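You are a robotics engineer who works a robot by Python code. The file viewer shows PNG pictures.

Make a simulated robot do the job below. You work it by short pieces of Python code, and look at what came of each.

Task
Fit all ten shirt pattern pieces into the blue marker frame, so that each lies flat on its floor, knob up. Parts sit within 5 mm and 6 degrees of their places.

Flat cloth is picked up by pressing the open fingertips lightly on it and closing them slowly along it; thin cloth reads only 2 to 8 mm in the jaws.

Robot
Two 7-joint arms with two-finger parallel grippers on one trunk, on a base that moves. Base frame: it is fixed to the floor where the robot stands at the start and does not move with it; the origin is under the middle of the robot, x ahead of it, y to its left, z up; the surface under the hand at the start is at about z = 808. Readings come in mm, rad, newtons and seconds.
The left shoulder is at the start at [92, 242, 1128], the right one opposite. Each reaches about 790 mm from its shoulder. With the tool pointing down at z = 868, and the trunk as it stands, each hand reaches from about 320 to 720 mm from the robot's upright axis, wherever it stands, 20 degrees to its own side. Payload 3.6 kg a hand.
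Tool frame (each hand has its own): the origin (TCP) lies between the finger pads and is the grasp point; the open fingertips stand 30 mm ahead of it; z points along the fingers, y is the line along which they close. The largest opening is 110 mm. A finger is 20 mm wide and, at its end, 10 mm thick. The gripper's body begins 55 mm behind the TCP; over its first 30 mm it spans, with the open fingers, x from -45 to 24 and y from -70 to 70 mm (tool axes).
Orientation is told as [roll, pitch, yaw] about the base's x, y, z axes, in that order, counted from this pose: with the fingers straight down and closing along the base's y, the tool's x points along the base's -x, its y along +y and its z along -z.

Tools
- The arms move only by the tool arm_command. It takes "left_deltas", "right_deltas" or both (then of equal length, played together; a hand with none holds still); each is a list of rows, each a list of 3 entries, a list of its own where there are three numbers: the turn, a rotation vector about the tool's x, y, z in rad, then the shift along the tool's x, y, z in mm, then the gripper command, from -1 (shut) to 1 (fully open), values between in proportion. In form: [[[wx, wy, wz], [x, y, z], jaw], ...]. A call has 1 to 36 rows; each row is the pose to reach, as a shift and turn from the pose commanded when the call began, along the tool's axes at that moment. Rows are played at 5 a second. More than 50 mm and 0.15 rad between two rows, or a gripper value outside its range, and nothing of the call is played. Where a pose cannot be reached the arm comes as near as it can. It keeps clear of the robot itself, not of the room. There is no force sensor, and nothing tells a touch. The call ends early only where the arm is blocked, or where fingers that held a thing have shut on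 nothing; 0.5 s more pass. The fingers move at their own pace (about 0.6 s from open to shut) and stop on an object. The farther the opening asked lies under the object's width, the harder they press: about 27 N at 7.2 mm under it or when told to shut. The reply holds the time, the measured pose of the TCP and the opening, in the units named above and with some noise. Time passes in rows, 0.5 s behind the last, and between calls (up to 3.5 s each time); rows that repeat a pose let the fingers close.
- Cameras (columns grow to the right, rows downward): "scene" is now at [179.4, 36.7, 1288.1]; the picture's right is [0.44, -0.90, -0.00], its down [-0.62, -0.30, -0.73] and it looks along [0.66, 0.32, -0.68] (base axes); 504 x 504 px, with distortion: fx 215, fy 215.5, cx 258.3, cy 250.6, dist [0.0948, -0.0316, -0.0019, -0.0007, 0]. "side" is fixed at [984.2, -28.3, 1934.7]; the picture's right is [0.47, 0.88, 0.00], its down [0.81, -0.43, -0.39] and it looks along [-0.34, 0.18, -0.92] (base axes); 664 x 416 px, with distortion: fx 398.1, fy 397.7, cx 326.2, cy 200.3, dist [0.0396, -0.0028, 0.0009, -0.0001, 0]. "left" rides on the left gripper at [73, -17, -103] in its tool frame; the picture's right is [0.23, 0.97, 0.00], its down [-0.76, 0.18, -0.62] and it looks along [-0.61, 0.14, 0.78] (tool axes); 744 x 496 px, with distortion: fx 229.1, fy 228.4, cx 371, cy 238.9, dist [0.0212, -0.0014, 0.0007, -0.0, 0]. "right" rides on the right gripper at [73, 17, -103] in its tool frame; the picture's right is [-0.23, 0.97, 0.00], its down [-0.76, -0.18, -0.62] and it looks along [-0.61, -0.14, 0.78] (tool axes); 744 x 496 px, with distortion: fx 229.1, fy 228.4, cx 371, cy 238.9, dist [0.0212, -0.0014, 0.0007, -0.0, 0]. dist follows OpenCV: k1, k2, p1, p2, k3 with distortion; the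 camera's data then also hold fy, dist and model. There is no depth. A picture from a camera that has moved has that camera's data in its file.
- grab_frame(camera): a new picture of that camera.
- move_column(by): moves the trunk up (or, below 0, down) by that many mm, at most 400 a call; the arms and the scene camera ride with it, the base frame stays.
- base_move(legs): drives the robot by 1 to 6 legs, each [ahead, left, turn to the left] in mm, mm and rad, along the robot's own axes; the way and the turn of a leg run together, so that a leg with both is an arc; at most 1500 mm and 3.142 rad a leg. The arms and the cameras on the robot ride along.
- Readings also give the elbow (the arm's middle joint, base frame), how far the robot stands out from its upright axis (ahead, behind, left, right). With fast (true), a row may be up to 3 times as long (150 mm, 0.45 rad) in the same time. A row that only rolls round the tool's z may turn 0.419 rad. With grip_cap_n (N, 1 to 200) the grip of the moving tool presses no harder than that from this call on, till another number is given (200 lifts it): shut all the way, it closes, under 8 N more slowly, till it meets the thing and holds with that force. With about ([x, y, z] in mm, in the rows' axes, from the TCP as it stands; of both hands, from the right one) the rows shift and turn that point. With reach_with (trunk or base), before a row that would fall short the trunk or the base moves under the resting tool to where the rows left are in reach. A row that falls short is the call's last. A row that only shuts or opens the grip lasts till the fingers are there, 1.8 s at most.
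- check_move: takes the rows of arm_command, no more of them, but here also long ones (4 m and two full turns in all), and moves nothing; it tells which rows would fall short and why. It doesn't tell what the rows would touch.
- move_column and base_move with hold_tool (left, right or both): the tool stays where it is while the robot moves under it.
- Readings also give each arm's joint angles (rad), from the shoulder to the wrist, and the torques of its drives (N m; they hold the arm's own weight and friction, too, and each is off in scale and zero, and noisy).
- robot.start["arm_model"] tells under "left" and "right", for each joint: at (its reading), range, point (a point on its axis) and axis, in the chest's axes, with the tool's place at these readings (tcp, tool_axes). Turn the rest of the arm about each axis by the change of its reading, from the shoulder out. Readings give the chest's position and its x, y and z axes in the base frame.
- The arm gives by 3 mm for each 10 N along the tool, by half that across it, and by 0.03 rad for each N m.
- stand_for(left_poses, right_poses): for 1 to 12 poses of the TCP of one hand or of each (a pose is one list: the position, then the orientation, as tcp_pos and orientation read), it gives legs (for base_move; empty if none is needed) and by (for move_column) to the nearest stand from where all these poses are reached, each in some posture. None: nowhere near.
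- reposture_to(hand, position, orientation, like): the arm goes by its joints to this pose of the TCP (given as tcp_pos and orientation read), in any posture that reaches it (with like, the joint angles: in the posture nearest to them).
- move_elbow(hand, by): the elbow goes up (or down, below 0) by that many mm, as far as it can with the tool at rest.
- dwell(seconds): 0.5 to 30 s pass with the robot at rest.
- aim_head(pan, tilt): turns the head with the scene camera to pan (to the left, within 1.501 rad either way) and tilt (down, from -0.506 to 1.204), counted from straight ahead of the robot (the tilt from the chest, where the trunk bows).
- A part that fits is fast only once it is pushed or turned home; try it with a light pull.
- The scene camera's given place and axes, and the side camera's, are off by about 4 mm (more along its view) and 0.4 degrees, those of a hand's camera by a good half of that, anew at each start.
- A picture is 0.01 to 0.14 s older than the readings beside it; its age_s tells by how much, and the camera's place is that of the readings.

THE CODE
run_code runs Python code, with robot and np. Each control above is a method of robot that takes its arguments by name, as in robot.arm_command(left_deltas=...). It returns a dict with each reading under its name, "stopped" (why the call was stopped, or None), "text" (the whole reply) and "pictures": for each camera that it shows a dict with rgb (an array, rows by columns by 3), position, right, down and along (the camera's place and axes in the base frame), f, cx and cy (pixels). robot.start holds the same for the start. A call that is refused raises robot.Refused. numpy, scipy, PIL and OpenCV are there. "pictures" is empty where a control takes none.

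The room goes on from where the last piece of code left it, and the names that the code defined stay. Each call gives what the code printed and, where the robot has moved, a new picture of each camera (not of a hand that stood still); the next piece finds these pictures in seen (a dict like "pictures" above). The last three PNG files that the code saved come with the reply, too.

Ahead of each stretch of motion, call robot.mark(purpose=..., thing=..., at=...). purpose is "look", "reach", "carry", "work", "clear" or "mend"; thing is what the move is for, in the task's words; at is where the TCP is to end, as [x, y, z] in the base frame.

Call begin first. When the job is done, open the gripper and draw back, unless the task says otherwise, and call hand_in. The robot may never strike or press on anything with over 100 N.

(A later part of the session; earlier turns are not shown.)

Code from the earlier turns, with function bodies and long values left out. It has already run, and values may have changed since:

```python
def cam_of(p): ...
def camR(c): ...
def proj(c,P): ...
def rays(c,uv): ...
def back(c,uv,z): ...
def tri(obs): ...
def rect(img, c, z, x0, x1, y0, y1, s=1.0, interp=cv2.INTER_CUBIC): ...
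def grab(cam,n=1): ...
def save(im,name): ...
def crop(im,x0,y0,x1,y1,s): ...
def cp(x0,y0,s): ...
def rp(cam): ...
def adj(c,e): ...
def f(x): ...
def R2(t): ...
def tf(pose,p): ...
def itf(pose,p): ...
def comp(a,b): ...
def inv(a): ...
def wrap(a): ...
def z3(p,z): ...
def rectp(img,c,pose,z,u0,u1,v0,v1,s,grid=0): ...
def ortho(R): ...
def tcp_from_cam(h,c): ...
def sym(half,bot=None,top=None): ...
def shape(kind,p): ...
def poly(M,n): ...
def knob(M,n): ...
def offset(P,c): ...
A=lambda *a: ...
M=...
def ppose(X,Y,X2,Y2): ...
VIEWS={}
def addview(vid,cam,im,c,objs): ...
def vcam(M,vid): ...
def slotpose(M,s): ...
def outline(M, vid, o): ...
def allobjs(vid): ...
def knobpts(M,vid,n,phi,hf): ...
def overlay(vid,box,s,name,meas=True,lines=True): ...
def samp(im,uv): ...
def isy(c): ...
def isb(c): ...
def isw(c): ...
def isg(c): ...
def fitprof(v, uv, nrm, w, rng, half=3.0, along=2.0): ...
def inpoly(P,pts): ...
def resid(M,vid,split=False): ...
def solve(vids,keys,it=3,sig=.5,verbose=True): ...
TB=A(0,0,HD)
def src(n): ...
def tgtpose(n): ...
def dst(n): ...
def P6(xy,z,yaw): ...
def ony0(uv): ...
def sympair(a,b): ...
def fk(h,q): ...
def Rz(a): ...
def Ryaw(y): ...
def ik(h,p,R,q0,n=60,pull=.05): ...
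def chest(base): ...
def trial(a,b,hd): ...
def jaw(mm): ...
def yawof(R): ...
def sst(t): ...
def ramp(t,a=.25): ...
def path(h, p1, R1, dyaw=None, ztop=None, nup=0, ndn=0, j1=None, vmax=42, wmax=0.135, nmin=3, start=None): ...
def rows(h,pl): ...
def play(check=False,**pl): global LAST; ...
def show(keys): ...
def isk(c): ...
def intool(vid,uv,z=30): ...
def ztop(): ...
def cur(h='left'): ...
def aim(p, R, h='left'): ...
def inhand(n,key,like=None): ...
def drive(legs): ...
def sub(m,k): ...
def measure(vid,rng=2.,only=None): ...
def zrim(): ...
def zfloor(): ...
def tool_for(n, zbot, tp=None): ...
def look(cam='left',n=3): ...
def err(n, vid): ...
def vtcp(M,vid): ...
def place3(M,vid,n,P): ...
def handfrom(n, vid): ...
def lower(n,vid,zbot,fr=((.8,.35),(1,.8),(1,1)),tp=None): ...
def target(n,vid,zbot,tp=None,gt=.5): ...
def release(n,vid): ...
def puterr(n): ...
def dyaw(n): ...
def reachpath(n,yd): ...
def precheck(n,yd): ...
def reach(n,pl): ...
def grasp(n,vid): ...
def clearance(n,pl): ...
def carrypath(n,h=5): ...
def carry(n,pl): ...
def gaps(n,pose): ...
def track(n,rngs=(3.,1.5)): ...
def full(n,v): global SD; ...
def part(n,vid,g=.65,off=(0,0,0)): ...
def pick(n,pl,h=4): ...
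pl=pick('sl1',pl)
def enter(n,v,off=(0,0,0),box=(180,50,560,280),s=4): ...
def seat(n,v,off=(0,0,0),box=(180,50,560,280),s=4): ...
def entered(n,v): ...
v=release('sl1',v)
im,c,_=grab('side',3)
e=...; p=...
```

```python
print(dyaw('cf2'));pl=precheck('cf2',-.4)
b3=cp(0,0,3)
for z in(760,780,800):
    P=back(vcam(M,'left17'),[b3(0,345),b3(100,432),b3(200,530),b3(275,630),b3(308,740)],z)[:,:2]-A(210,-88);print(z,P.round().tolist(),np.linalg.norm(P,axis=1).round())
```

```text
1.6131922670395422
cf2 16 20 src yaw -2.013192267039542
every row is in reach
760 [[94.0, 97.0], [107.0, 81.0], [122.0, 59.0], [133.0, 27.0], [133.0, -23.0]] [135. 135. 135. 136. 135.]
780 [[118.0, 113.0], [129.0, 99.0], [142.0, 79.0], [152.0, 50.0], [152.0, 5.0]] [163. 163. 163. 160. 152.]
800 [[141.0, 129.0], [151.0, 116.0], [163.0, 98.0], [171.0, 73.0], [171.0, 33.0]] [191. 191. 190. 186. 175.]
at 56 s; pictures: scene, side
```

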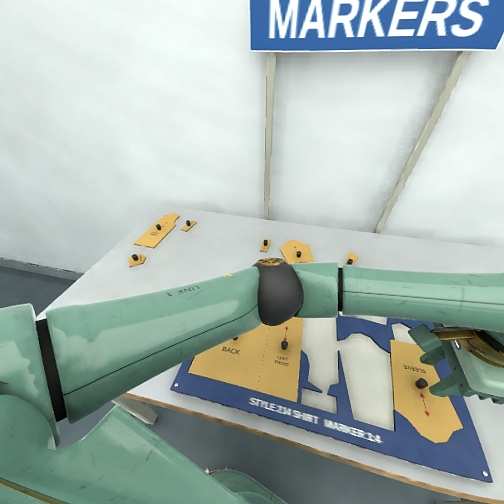

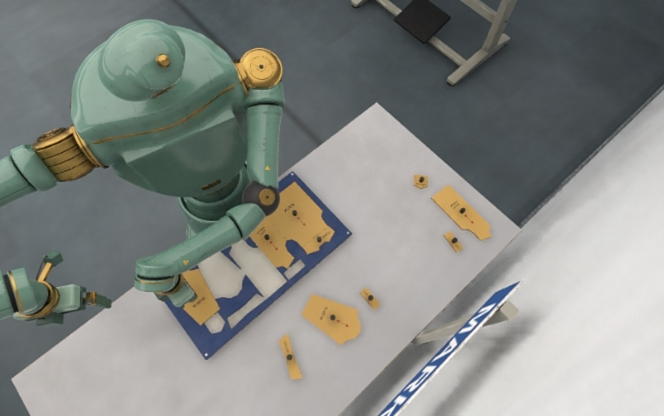

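```python
pl=pick('cf2',pl)
```

```text
left t 59.8 tcp [880.5 167.4 873.3] yaw -2.0090 off [-0.53  0.65  2.1 ] [-5.66 -0.77  4.18] gap 37.9 stopped None
   q [1.401, 0.25, -0.696, 0.717, 1.497, -2.157, -1.031] tq [18.76, 0.49, 3.82, 5.14, -0.08, -0.01, -0.02] elbow [595.1, 213.4, 1039.5] chest [283.0, -88.0, 1131.9]
fit 80 0.10618959196212006 knob moved [0.01 0.01] view [-0.41  0.68  0.36 -0.95 -0.1  -0.31] kn [ 0. -0.] shape [30.43 12.46]
step [  1.13   0.26 -32.31]
left t 61.4 tcp [879.94 167.86 839.64] yaw -2.0165 off [-2.22  0.84  0.74] [-3.37 -0.68 -3.34] gap 12.5 stopped None
   q [1.375, 0.23, -0.717, 0.644, 1.419, -2.026, -1.138] tq [19.03, 0.82, 3.82, 4.95, 0.0, -0.07, -0.05] elbow [593.2, 207.2, 1029.1] chest [282.9, -88.0, 1131.9]
{'left32': (45, 0.15)}
shift [-0.86  0.6   0.92] in hand [   0.14   -0.2  -938.2   -34.25   -3.03    3.3 ] knob [ 0.14 -0.2 ]
20 knob clearance {'lf': np.float64(23.2)}
every row is in reach
at 61 s; pictures: scene, left, side, a.png
```

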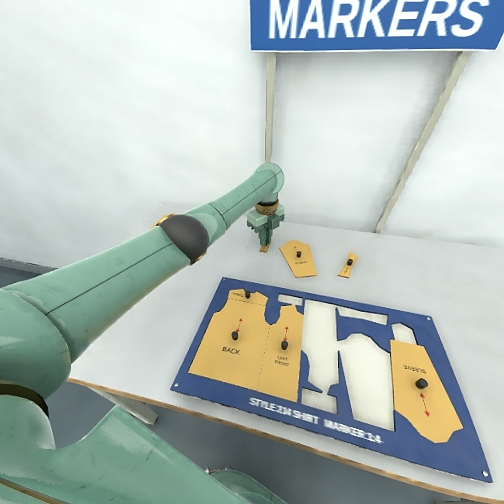

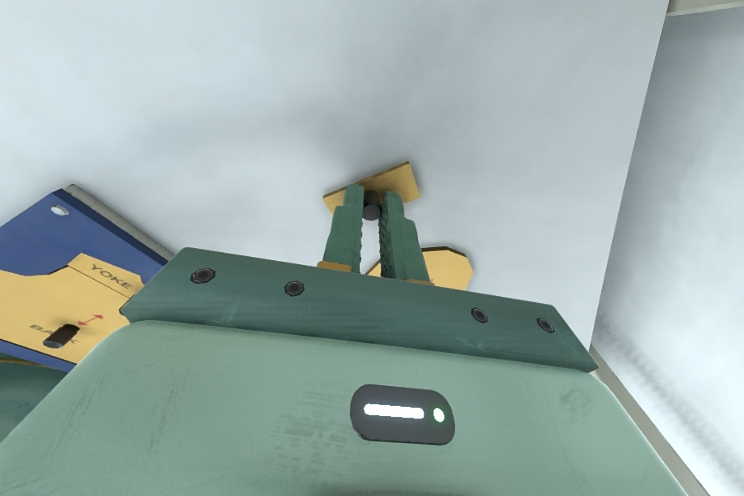

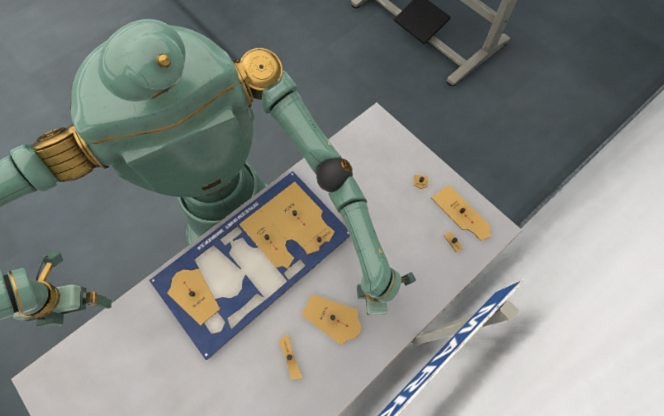

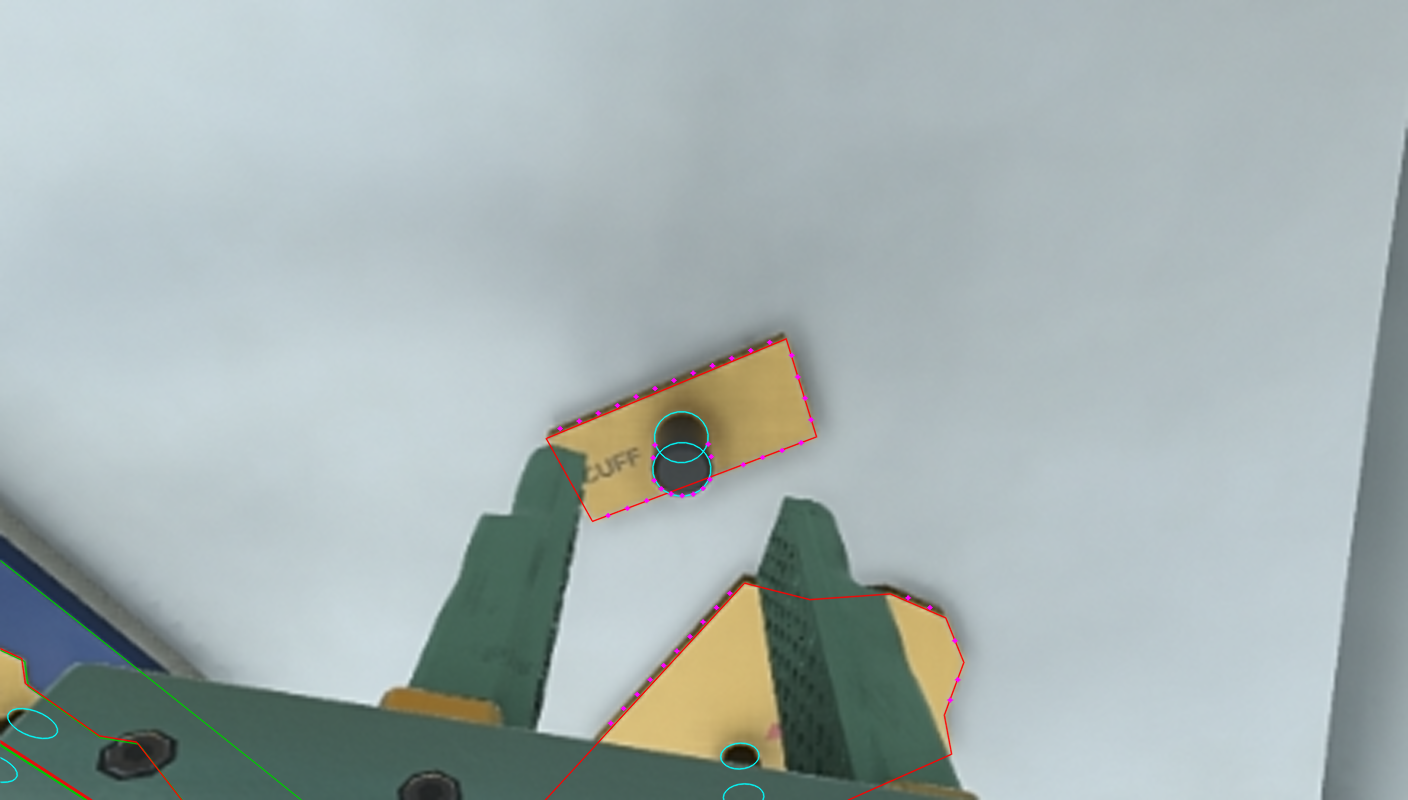

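```python
vg='left32';overlay(vg,(290,130,460,250),8,'b.png')
v=carry('cf2',pl);full('cf2',v)
overlay(v,(220,80,520,270),5,'a.png')
```

```text
left t 65.8 tcp [531.08 -99.34 857.86] yaw -0.4032 off [-1.16  0.75  0.44] [-3.25 -1.6   1.1 ] gap 12.5 stopped None
   q [1.456, 0.182, -1.587, 2.096, 1.946, -2.039, 2.178] tq [11.62, -1.08, 8.41, 2.11, 0.04, -0.03, -0.06] elbow [597.1, 180.6, 1029.2] chest [282.4, -88.5, 1131.2]
{'left33': (99, 0.14)}
in-hand change [ 0.16  0.03 -0.64  0.1  -1.76 -1.67] n 7 view [-0.2   0.01 -0.11  0.37 -1.67  0.65]
ERR u,v,yaw,height,tilts [-0.19 -0.24 -1.09  9.58  7.12 -4.01]
refit ERR [-0.2  -0.27 -0.72  9.67  6.83 -4.12] clr [0.7] gaps at nominal {}
at 66 s; pictures: scene, left, side, b.png, a.png
```

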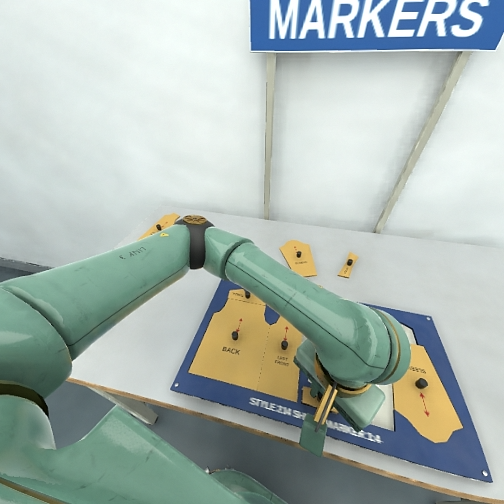

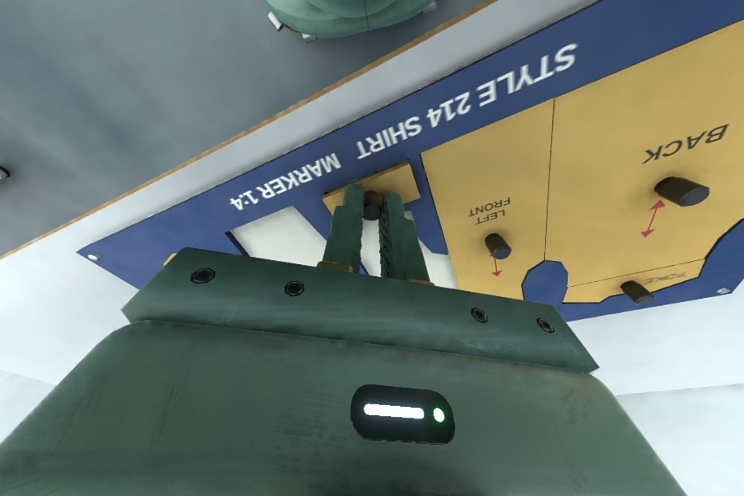

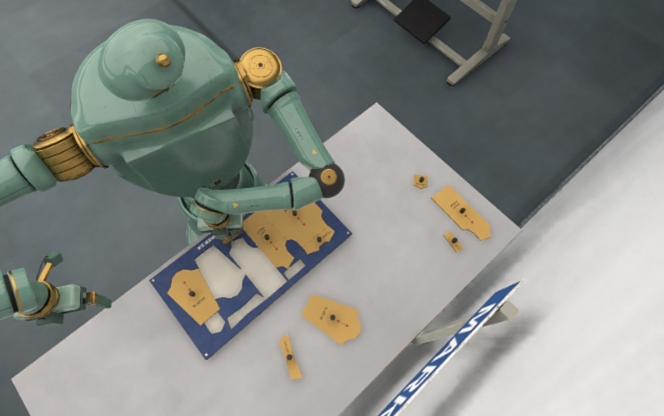

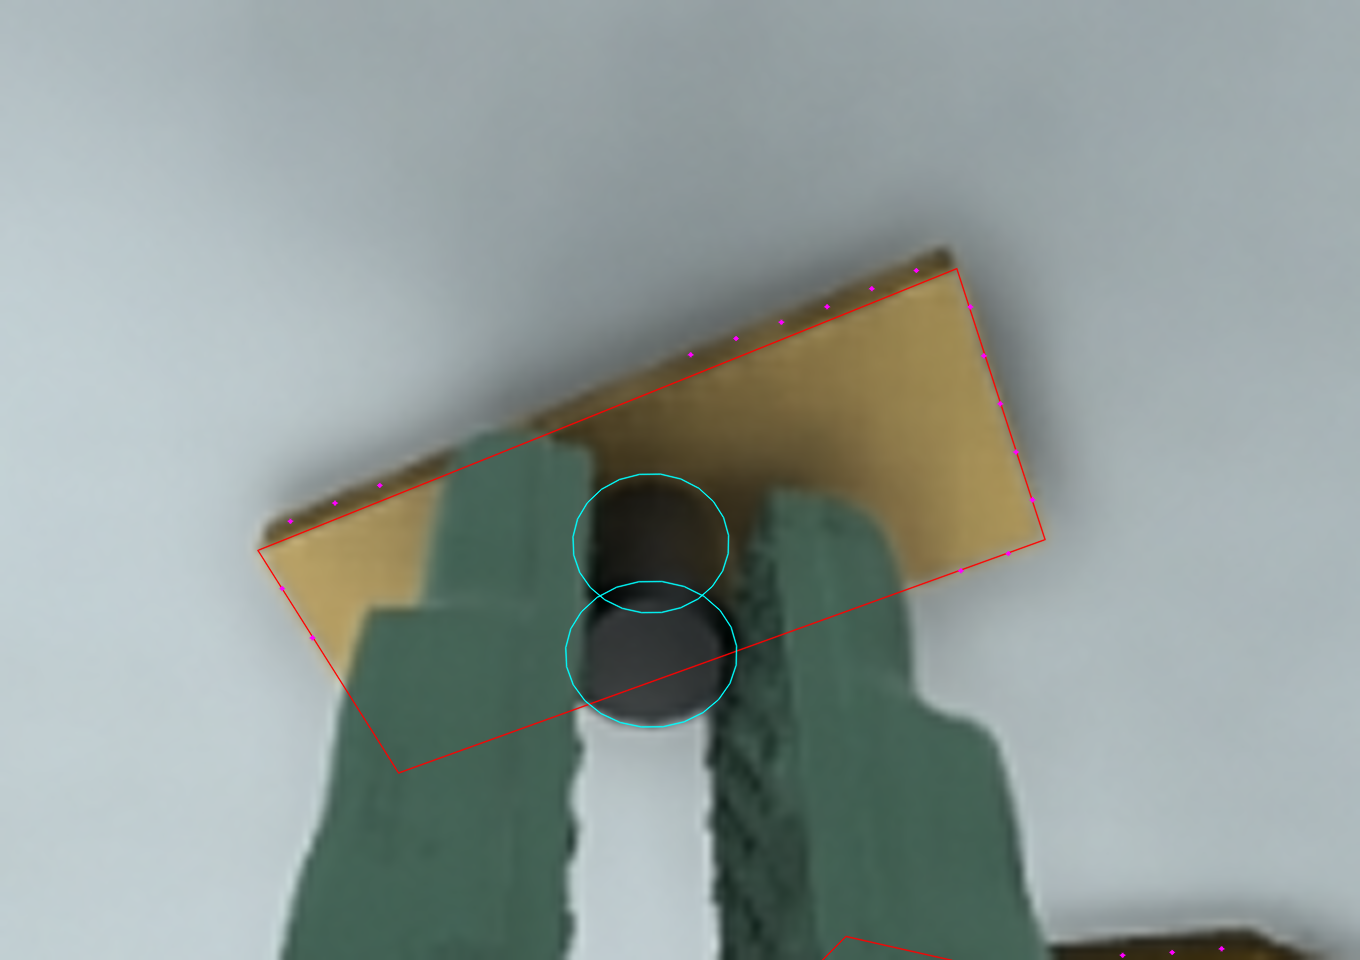

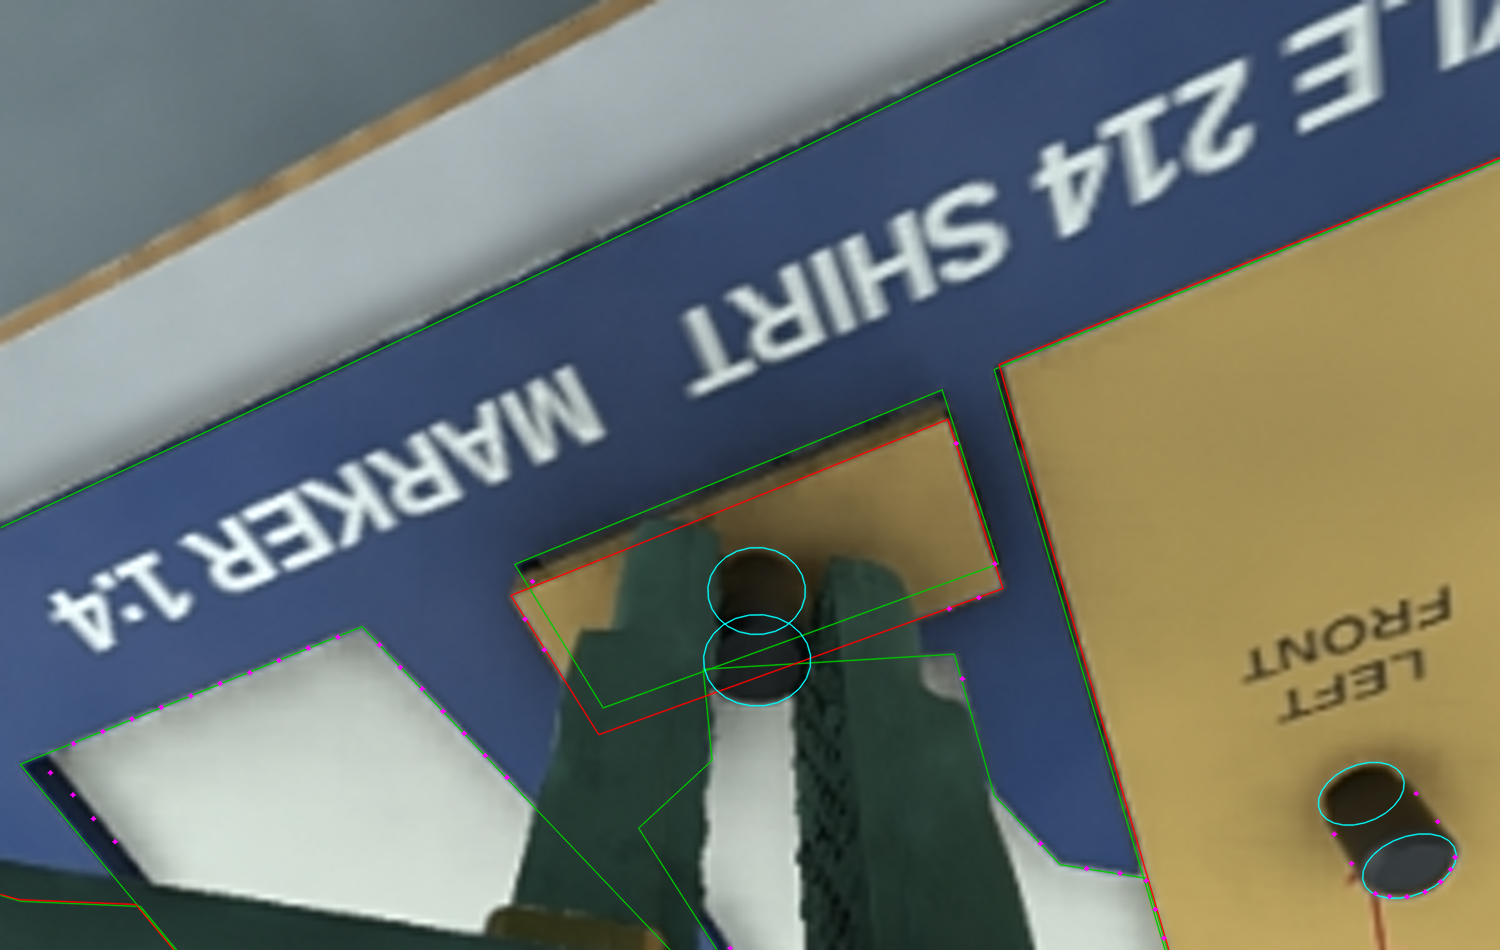

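```python
bx=dict(box=(260,110,490,250),s=6)
v=enter('cf2',v,**bx)
if entered('cf2',v): v=seat('cf2',v,off=(0,-.2,0),**bx)
```

```text
step [ 0.16 -0.2  -6.46] [ 3.79 -1.23  0.59]
left t 66.7 tcp [ 531.36 -101.23  851.86] yaw -0.4055 off [-1.03 -0.93  0.89] [ 1.52 -0.47 -1.72] gap 12.5 stopped None
   q [1.447, 0.176, -1.599, 2.084, 1.932, -2.039, 2.175] tq [11.26, -1.17, 8.58, 1.66, -0.05, 0.02, -0.08] elbow [596.5, 181.3, 1028.7] chest [282.5, -88.4, 1131.2]
{'left34': (104, 0.12)}
in-hand change [ 0.19 -0.01 -0.31  0.08 -1.56 -0.76] n 18 view [ 0.93 -0.19 -0.47  0.25  0.37 -1.24]
ERR u,v,yaw,height,tilts [ 0.   -0.08 -0.23  3.8  -2.23 -2.31]
highest underside corner 3.9
step [-0.1   0.01 -4.5 ] [-0.83 -1.38  0.18]
left t 67.4 tcp [ 530.45 -100.13  848.56] yaw -0.4048 off [-1.85  0.15  2.1 ] [-1.07  0.1  -1.24] gap 12.5 stopped None
   q [1.436, 0.178, -1.602, 2.08, 1.916, -2.033, 2.166] tq [10.67, -0.77, 6.95, 1.64, 0.17, -0.17, -0.06] elbow [593.5, 180.4, 1024.8] chest [282.3, -88.6, 1131.2]
{'left35': (99, 0.11)}
in-hand change [ 0.33  0.17 -0.84  0.09 -5.1   6.89] n 12 view [-0.4   0.4   0.75 -0.33  0.1   0.94]
ERR u,v,yaw,height,tilts [ 0.51  0.18 -1.97 -0.03 -1.24 -9.59]
at 67 s; pictures: scene, left, side, a.png
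```

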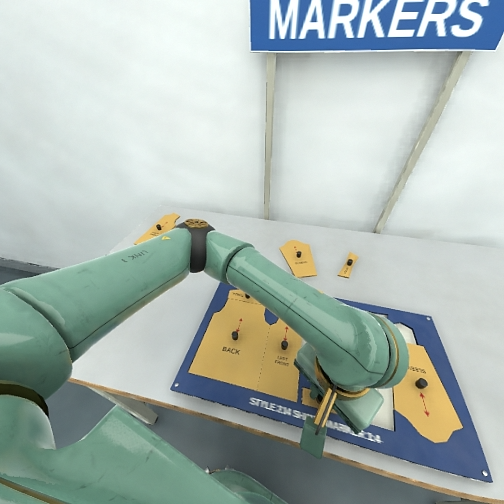

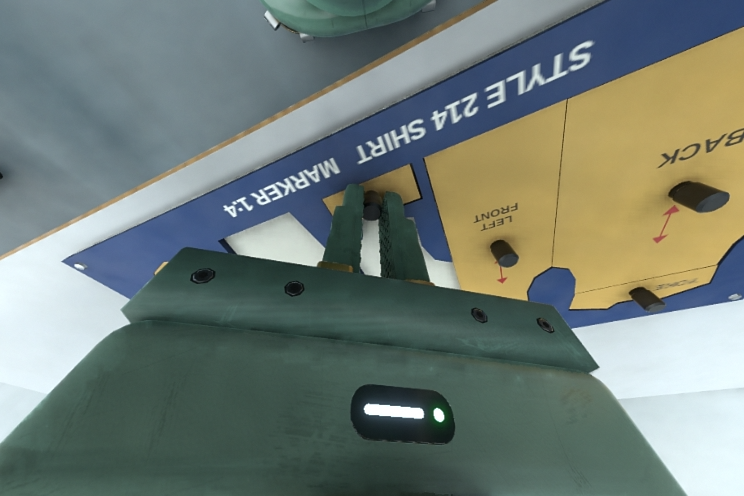

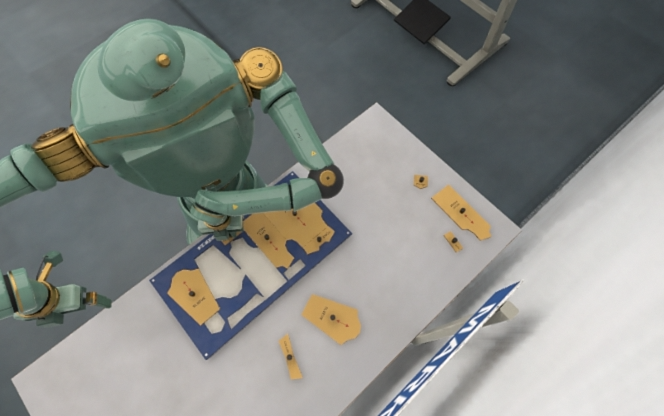

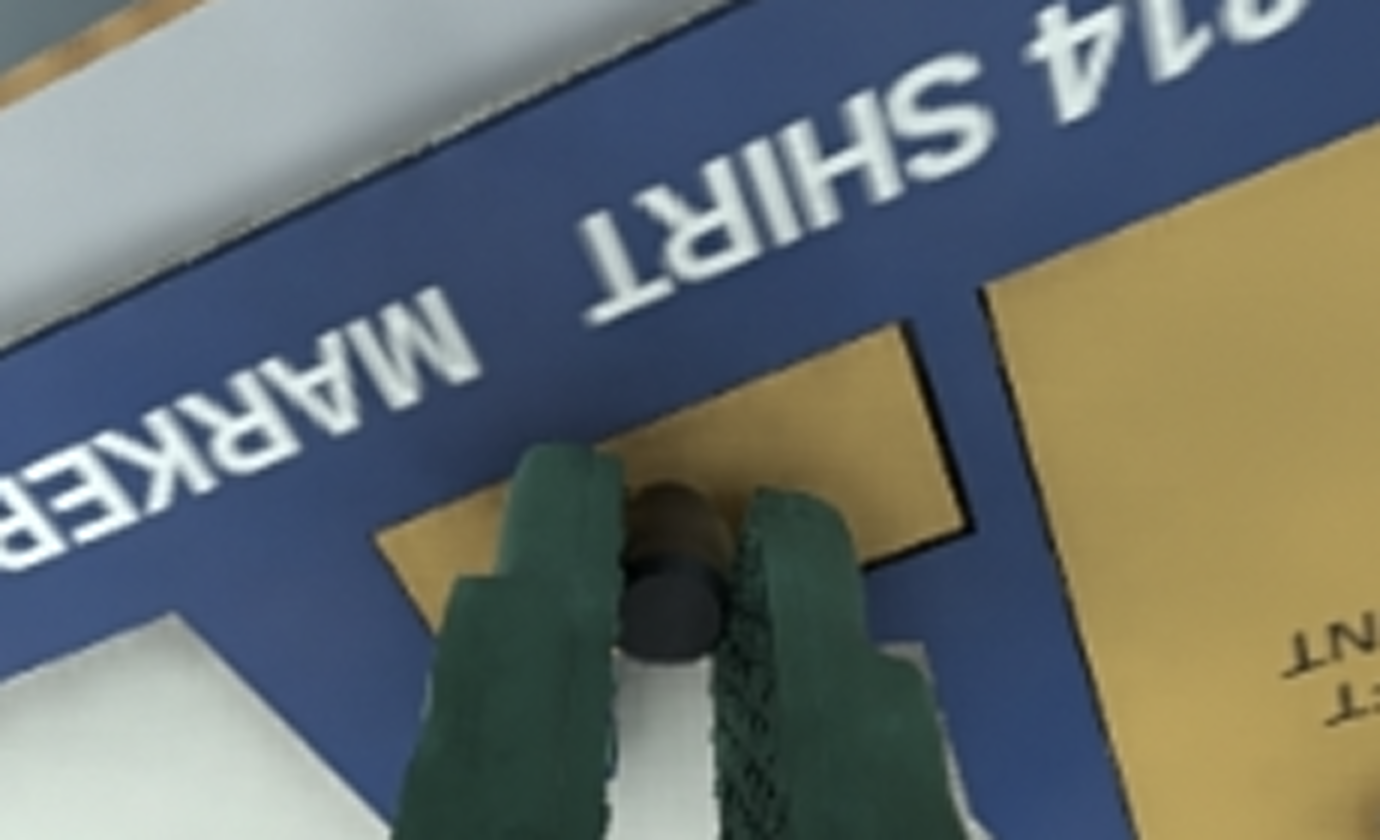

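```python
v=release('cf2',v);overlay(v,(260,100,490,240),6,'a.png',lines=False,meas=False)
pl=precheck('sl2',-1.25)
```

```text
left t 69.0 tcp [ 531.03 -100.84  885.36] yaw -0.4070 off [-1.26 -0.56  0.9 ] [-0.55  0.02 -3.43] gap 37.5 stopped None
   q [1.529, 0.171, -1.555, 2.114, 2.044, -2.061, 2.218] tq [11.54, -1.68, 8.34, 1.09, 0.12, -0.05, -0.08] elbow [604.9, 178.4, 1053.0] chest [282.7, -88.6, 1131.0]
{'left36': (119, 0.09)}
PUT cf2 [ 0.52 -0.04 -1.97]
sl2 12 15 src yaw -0.8752300466212071
every row is in reach
at 69 s; pictures: scene, left, side, a.png
```

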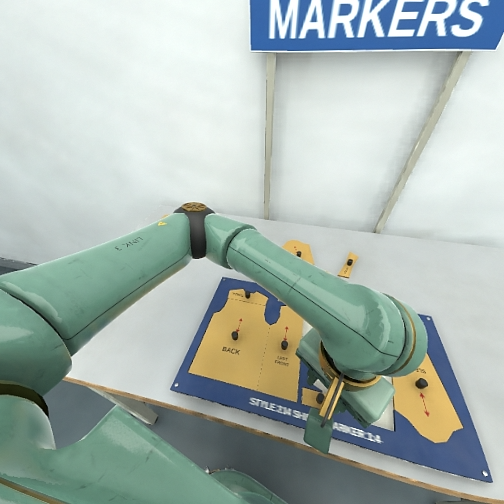

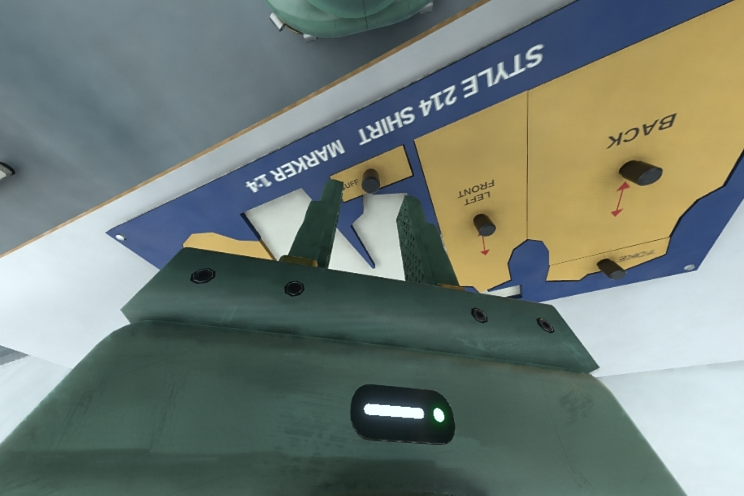

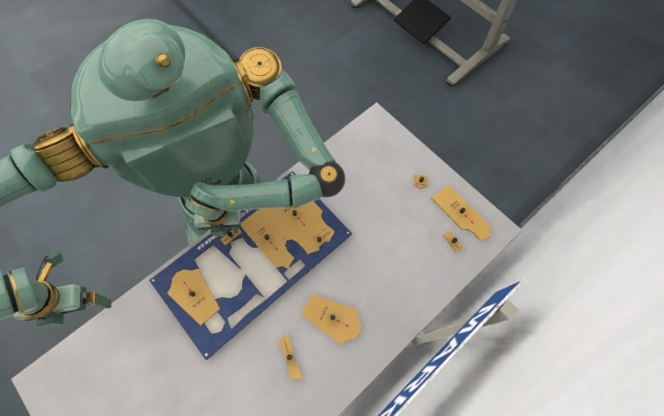

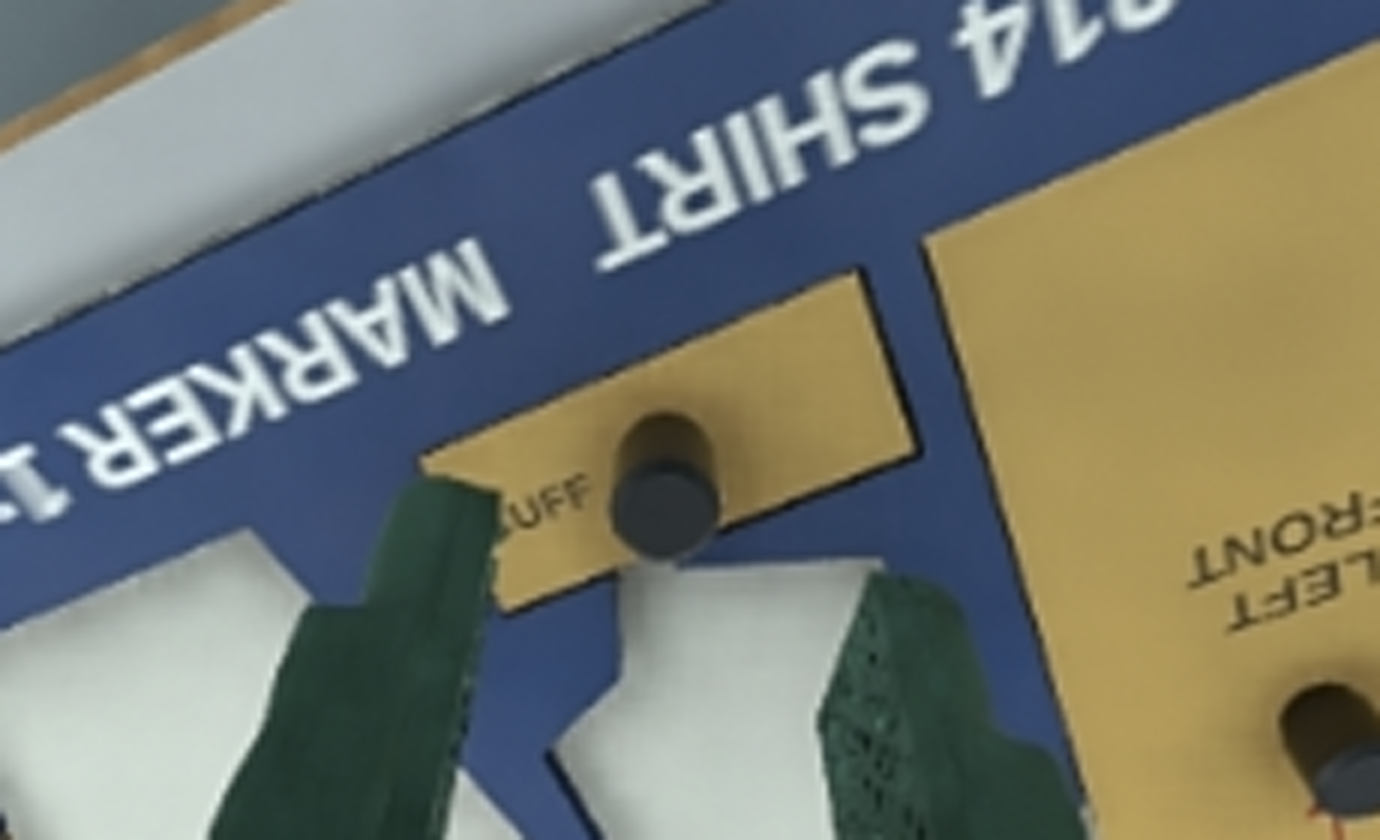

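```python
pl=pick('sl2',pl)
```

```text
left t 71.8 tcp [875.24  51.13 871.78] yaw -0.8780 off [-2.16  0.96  0.64] [ 1.39  2.56 -2.77] gap 37.5 stopped None
   q [1.503, 0.086, -1.037, 0.641, 1.676, -2.014, 0.251] tq [18.95, -0.35, 4.37, 3.58, -0.07, 0.0, -0.02] elbow [605.3, 156.2, 1059.7] chest [282.7, -88.6, 1130.9]
fit 216 0.10123647890504132 knob moved [-0.02  0.  ] view [-0.47  1.05 -0.12 -0.34 -2.01 -1.72] kn [ 0.   -1.21] shape [31.59 51.36 49.12 33.61 58.06 18.68 74.97 80.89]
step [  2.05   0.12 -31.42]
left t 73.3 tcp [879.47  50.6  841.07] yaw -0.8766 off [0.02 0.3  1.35] [ 0.26  1.93 -1.38] gap 12.7 stopped None
   q [1.482, 0.04, -1.047, 0.522, 1.597, -1.892, 0.136] tq [19.04, -0.96, 3.95, 3.89, -0.01, -0.05, -0.05] elbow [601.4, 138.4, 1051.1] chest [282.8, -88.5, 1130.9]
{'left38': (146, 0.07)}
shift [0.63 0.36 0.36] in hand [ -0.47   1.   -90.83 -34.76   2.66  -2.07] knob [-0.58 -0.2 ]
15 knob clearance {}
every row is in reach
at 73 s; pictures: scene, left, side, a.png
```

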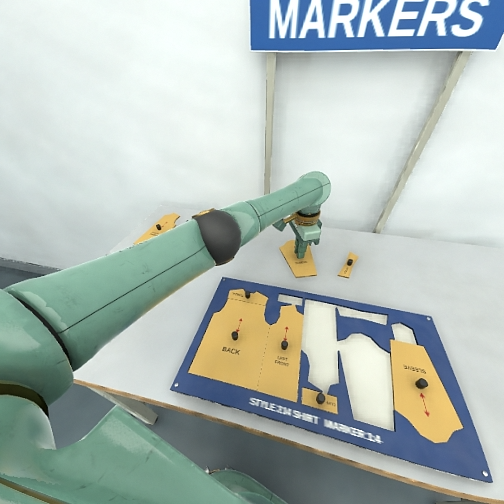

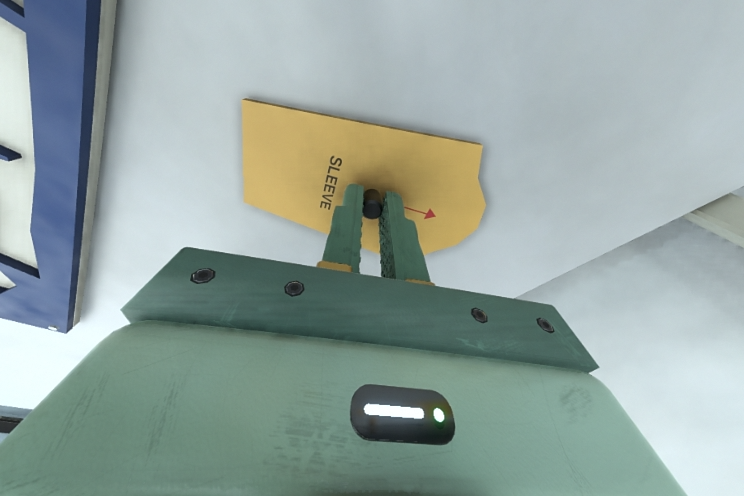

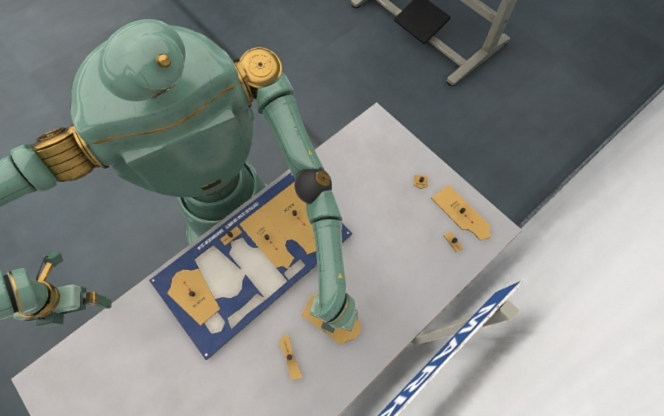

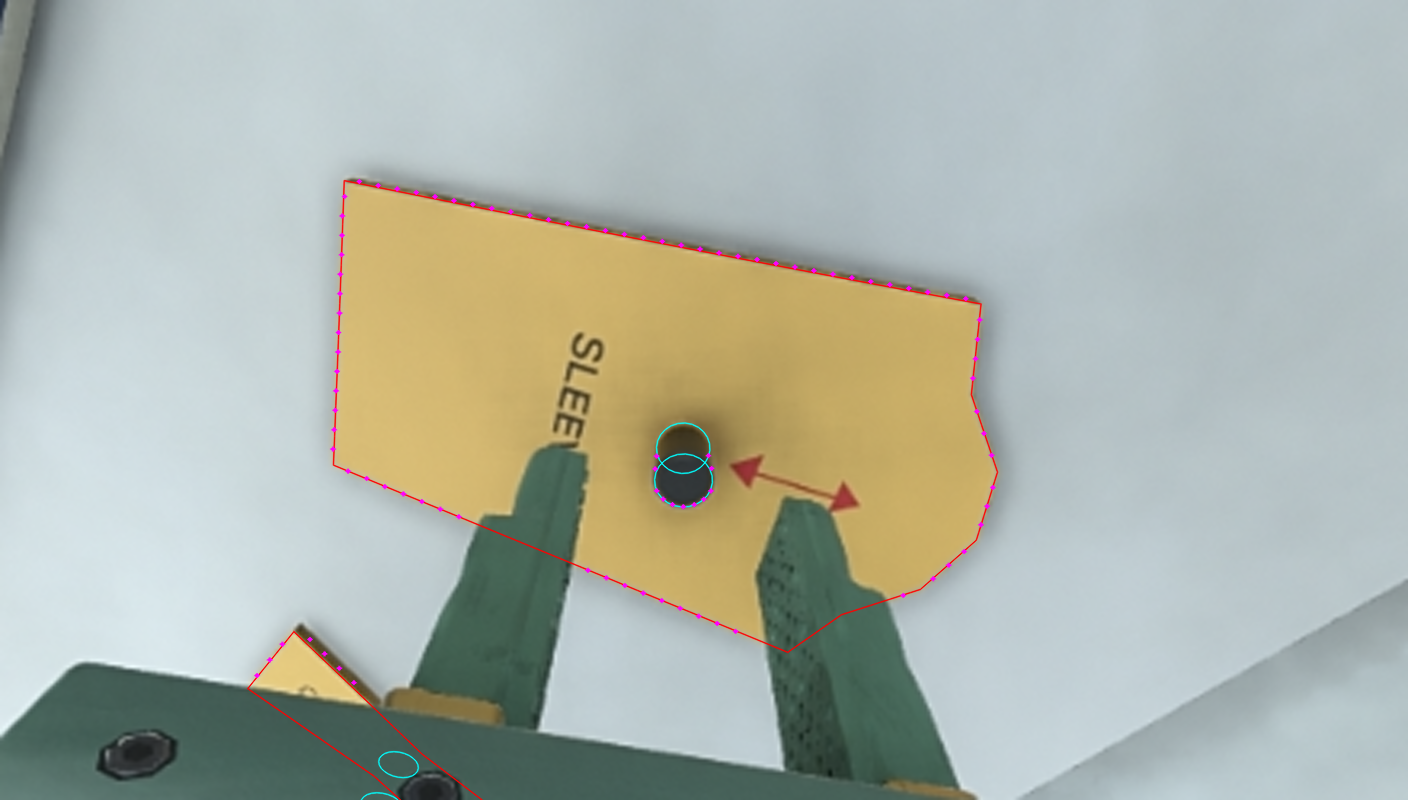

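```python
v=carry('sl2',pl);full('sl2',v)
overlay(v,(100,0,640,300),3,'a.png')
```

```text
left t 76.6 tcp [ 616.7  -172.38  857.49] yaw -1.2494 off [-2.94 -0.41 -0.4 ] [-0.89  1.84  2.29] gap 12.7 stopped None
   q [1.337, -0.045, -1.37, 1.597, 1.925, -2.227, 1.093] tq [13.64, -2.94, 8.68, 3.23, -0.01, -0.02, -0.04] elbow [584.0, 111.6, 1003.1] chest [283.3, -89.2, 1131.4]
{'left39': (310, 0.11)}
in-hand change [ 0.05  0.06 -1.74  0.12 -1.55  0.62] n 42 view [ 1.12  1.28 -0.97 -1.08 -0.86  0.46]
ERR u,v,yaw,height,tilts [ 0.28 -0.77 -0.34 10.36  2.94 -0.78]
refit ERR [ 0.31 -0.77 -0.23 10.42  2.95 -0.89] clr [0.72] gaps at nominal {'sl1': np.float64(1.47)}
at 77 s; pictures: scene, left, side, a.png
```

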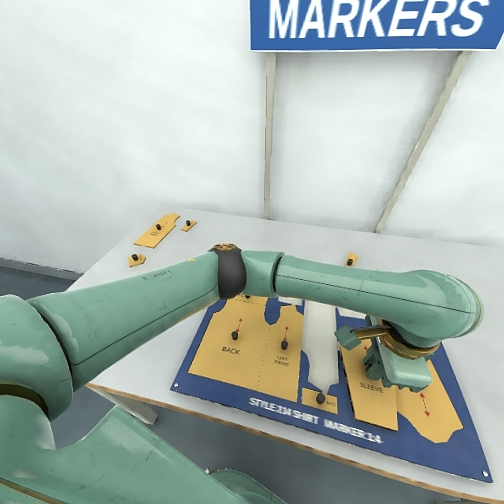

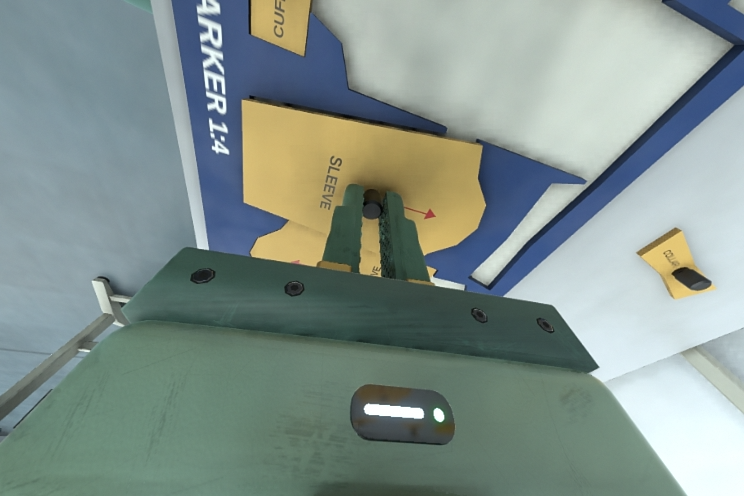

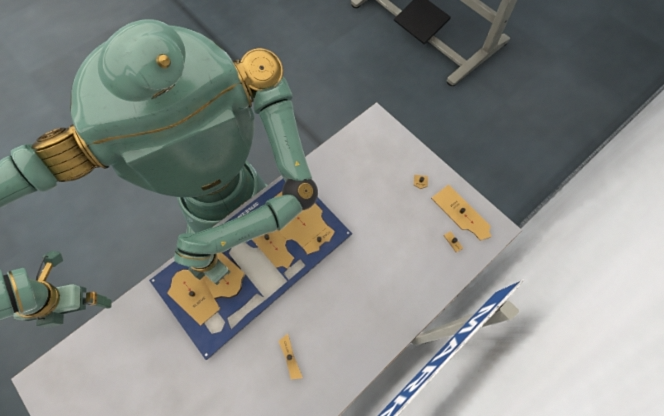

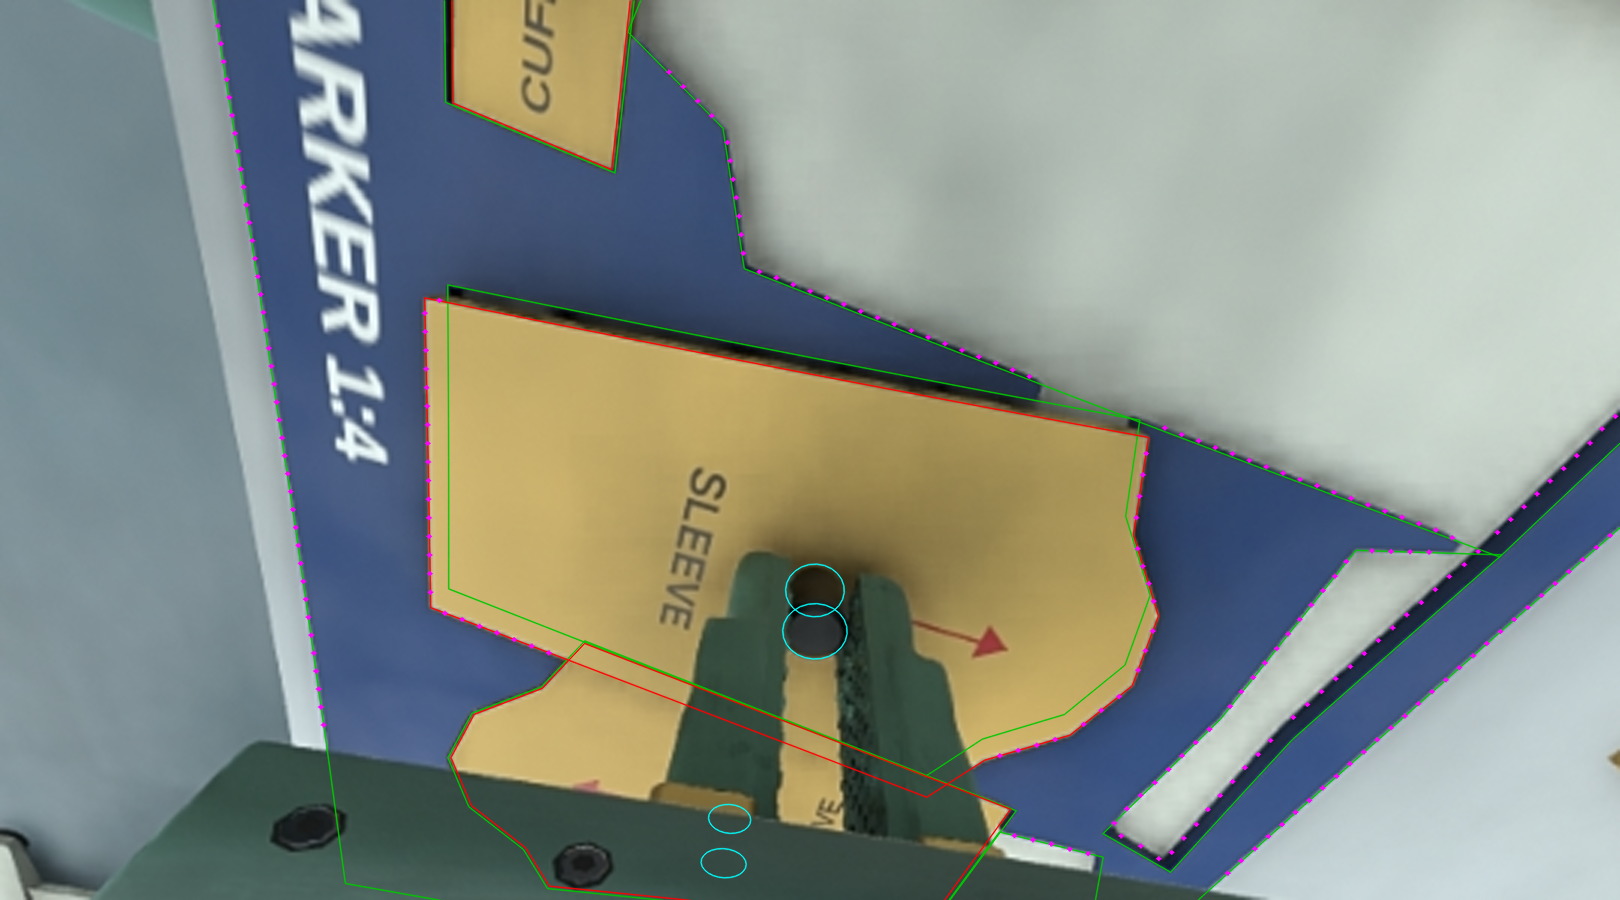

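```python
v=enter('sl2',v)
if entered('sl2',v): v=seat('sl2',v,off=(.3,0,0))
```

```text
step [ 0.44  0.26 -7.18] [ 1.54 -0.1   0.19]
left t 77.7 tcp [ 618.42 -172.17  852.15] yaw -1.2487 off [-1.66 -0.45  1.44] [-4.52  1.23  2.82] gap 12.7 stopped None
   q [1.319, -0.044, -1.372, 1.587, 1.901, -2.217, 1.075] tq [12.98, -3.78, 8.78, 2.7, -0.01, -0.01, -0.09] elbow [583.4, 111.1, 999.5] chest [283.3, -89.3, 1131.4]
{'left40': (331, 0.09)}
in-hand change [-0.03  0.01 -2.42  0.07 -1.8  -2.6 ] n 80 view [ 0.11  0.2   0.2   1.   -0.57  0.36]
ERR u,v,yaw,height,tilts [ 0.35 -0.08 -0.    3.4   6.35 -1.02]
highest underside corner 3.68
step [ 0.04 -0.07 -4.1 ] [3.21 0.22 0.  ]
left t 78.9 tcp [ 618.85 -172.62  849.25] yaw -1.2511 off [-1.27 -0.83  2.65] [-2.4  -2.74  0.38] gap 12.7 stopped None
   q [1.314, -0.045, -1.377, 1.585, 1.887, -2.213, 1.07] tq [11.56, -2.1, 5.95, 2.58, 0.06, -0.16, -0.03] elbow [583.3, 110.5, 997.0] chest [283.2, -89.2, 1131.5]
{'left41': (312, 0.07)}
in-hand change [ 0.03 -0.06 -3.94 -0.12 -3.24  2.63] n 71 view [-0.07 -0.52  0.35 -0.87 -0.66 -1.06]
ERR u,v,yaw,height,tilts [ 0.68  0.05 -2.89 -0.11 -1.01  1.61]
at 79 s; pictures: scene, left, side, a.png
```

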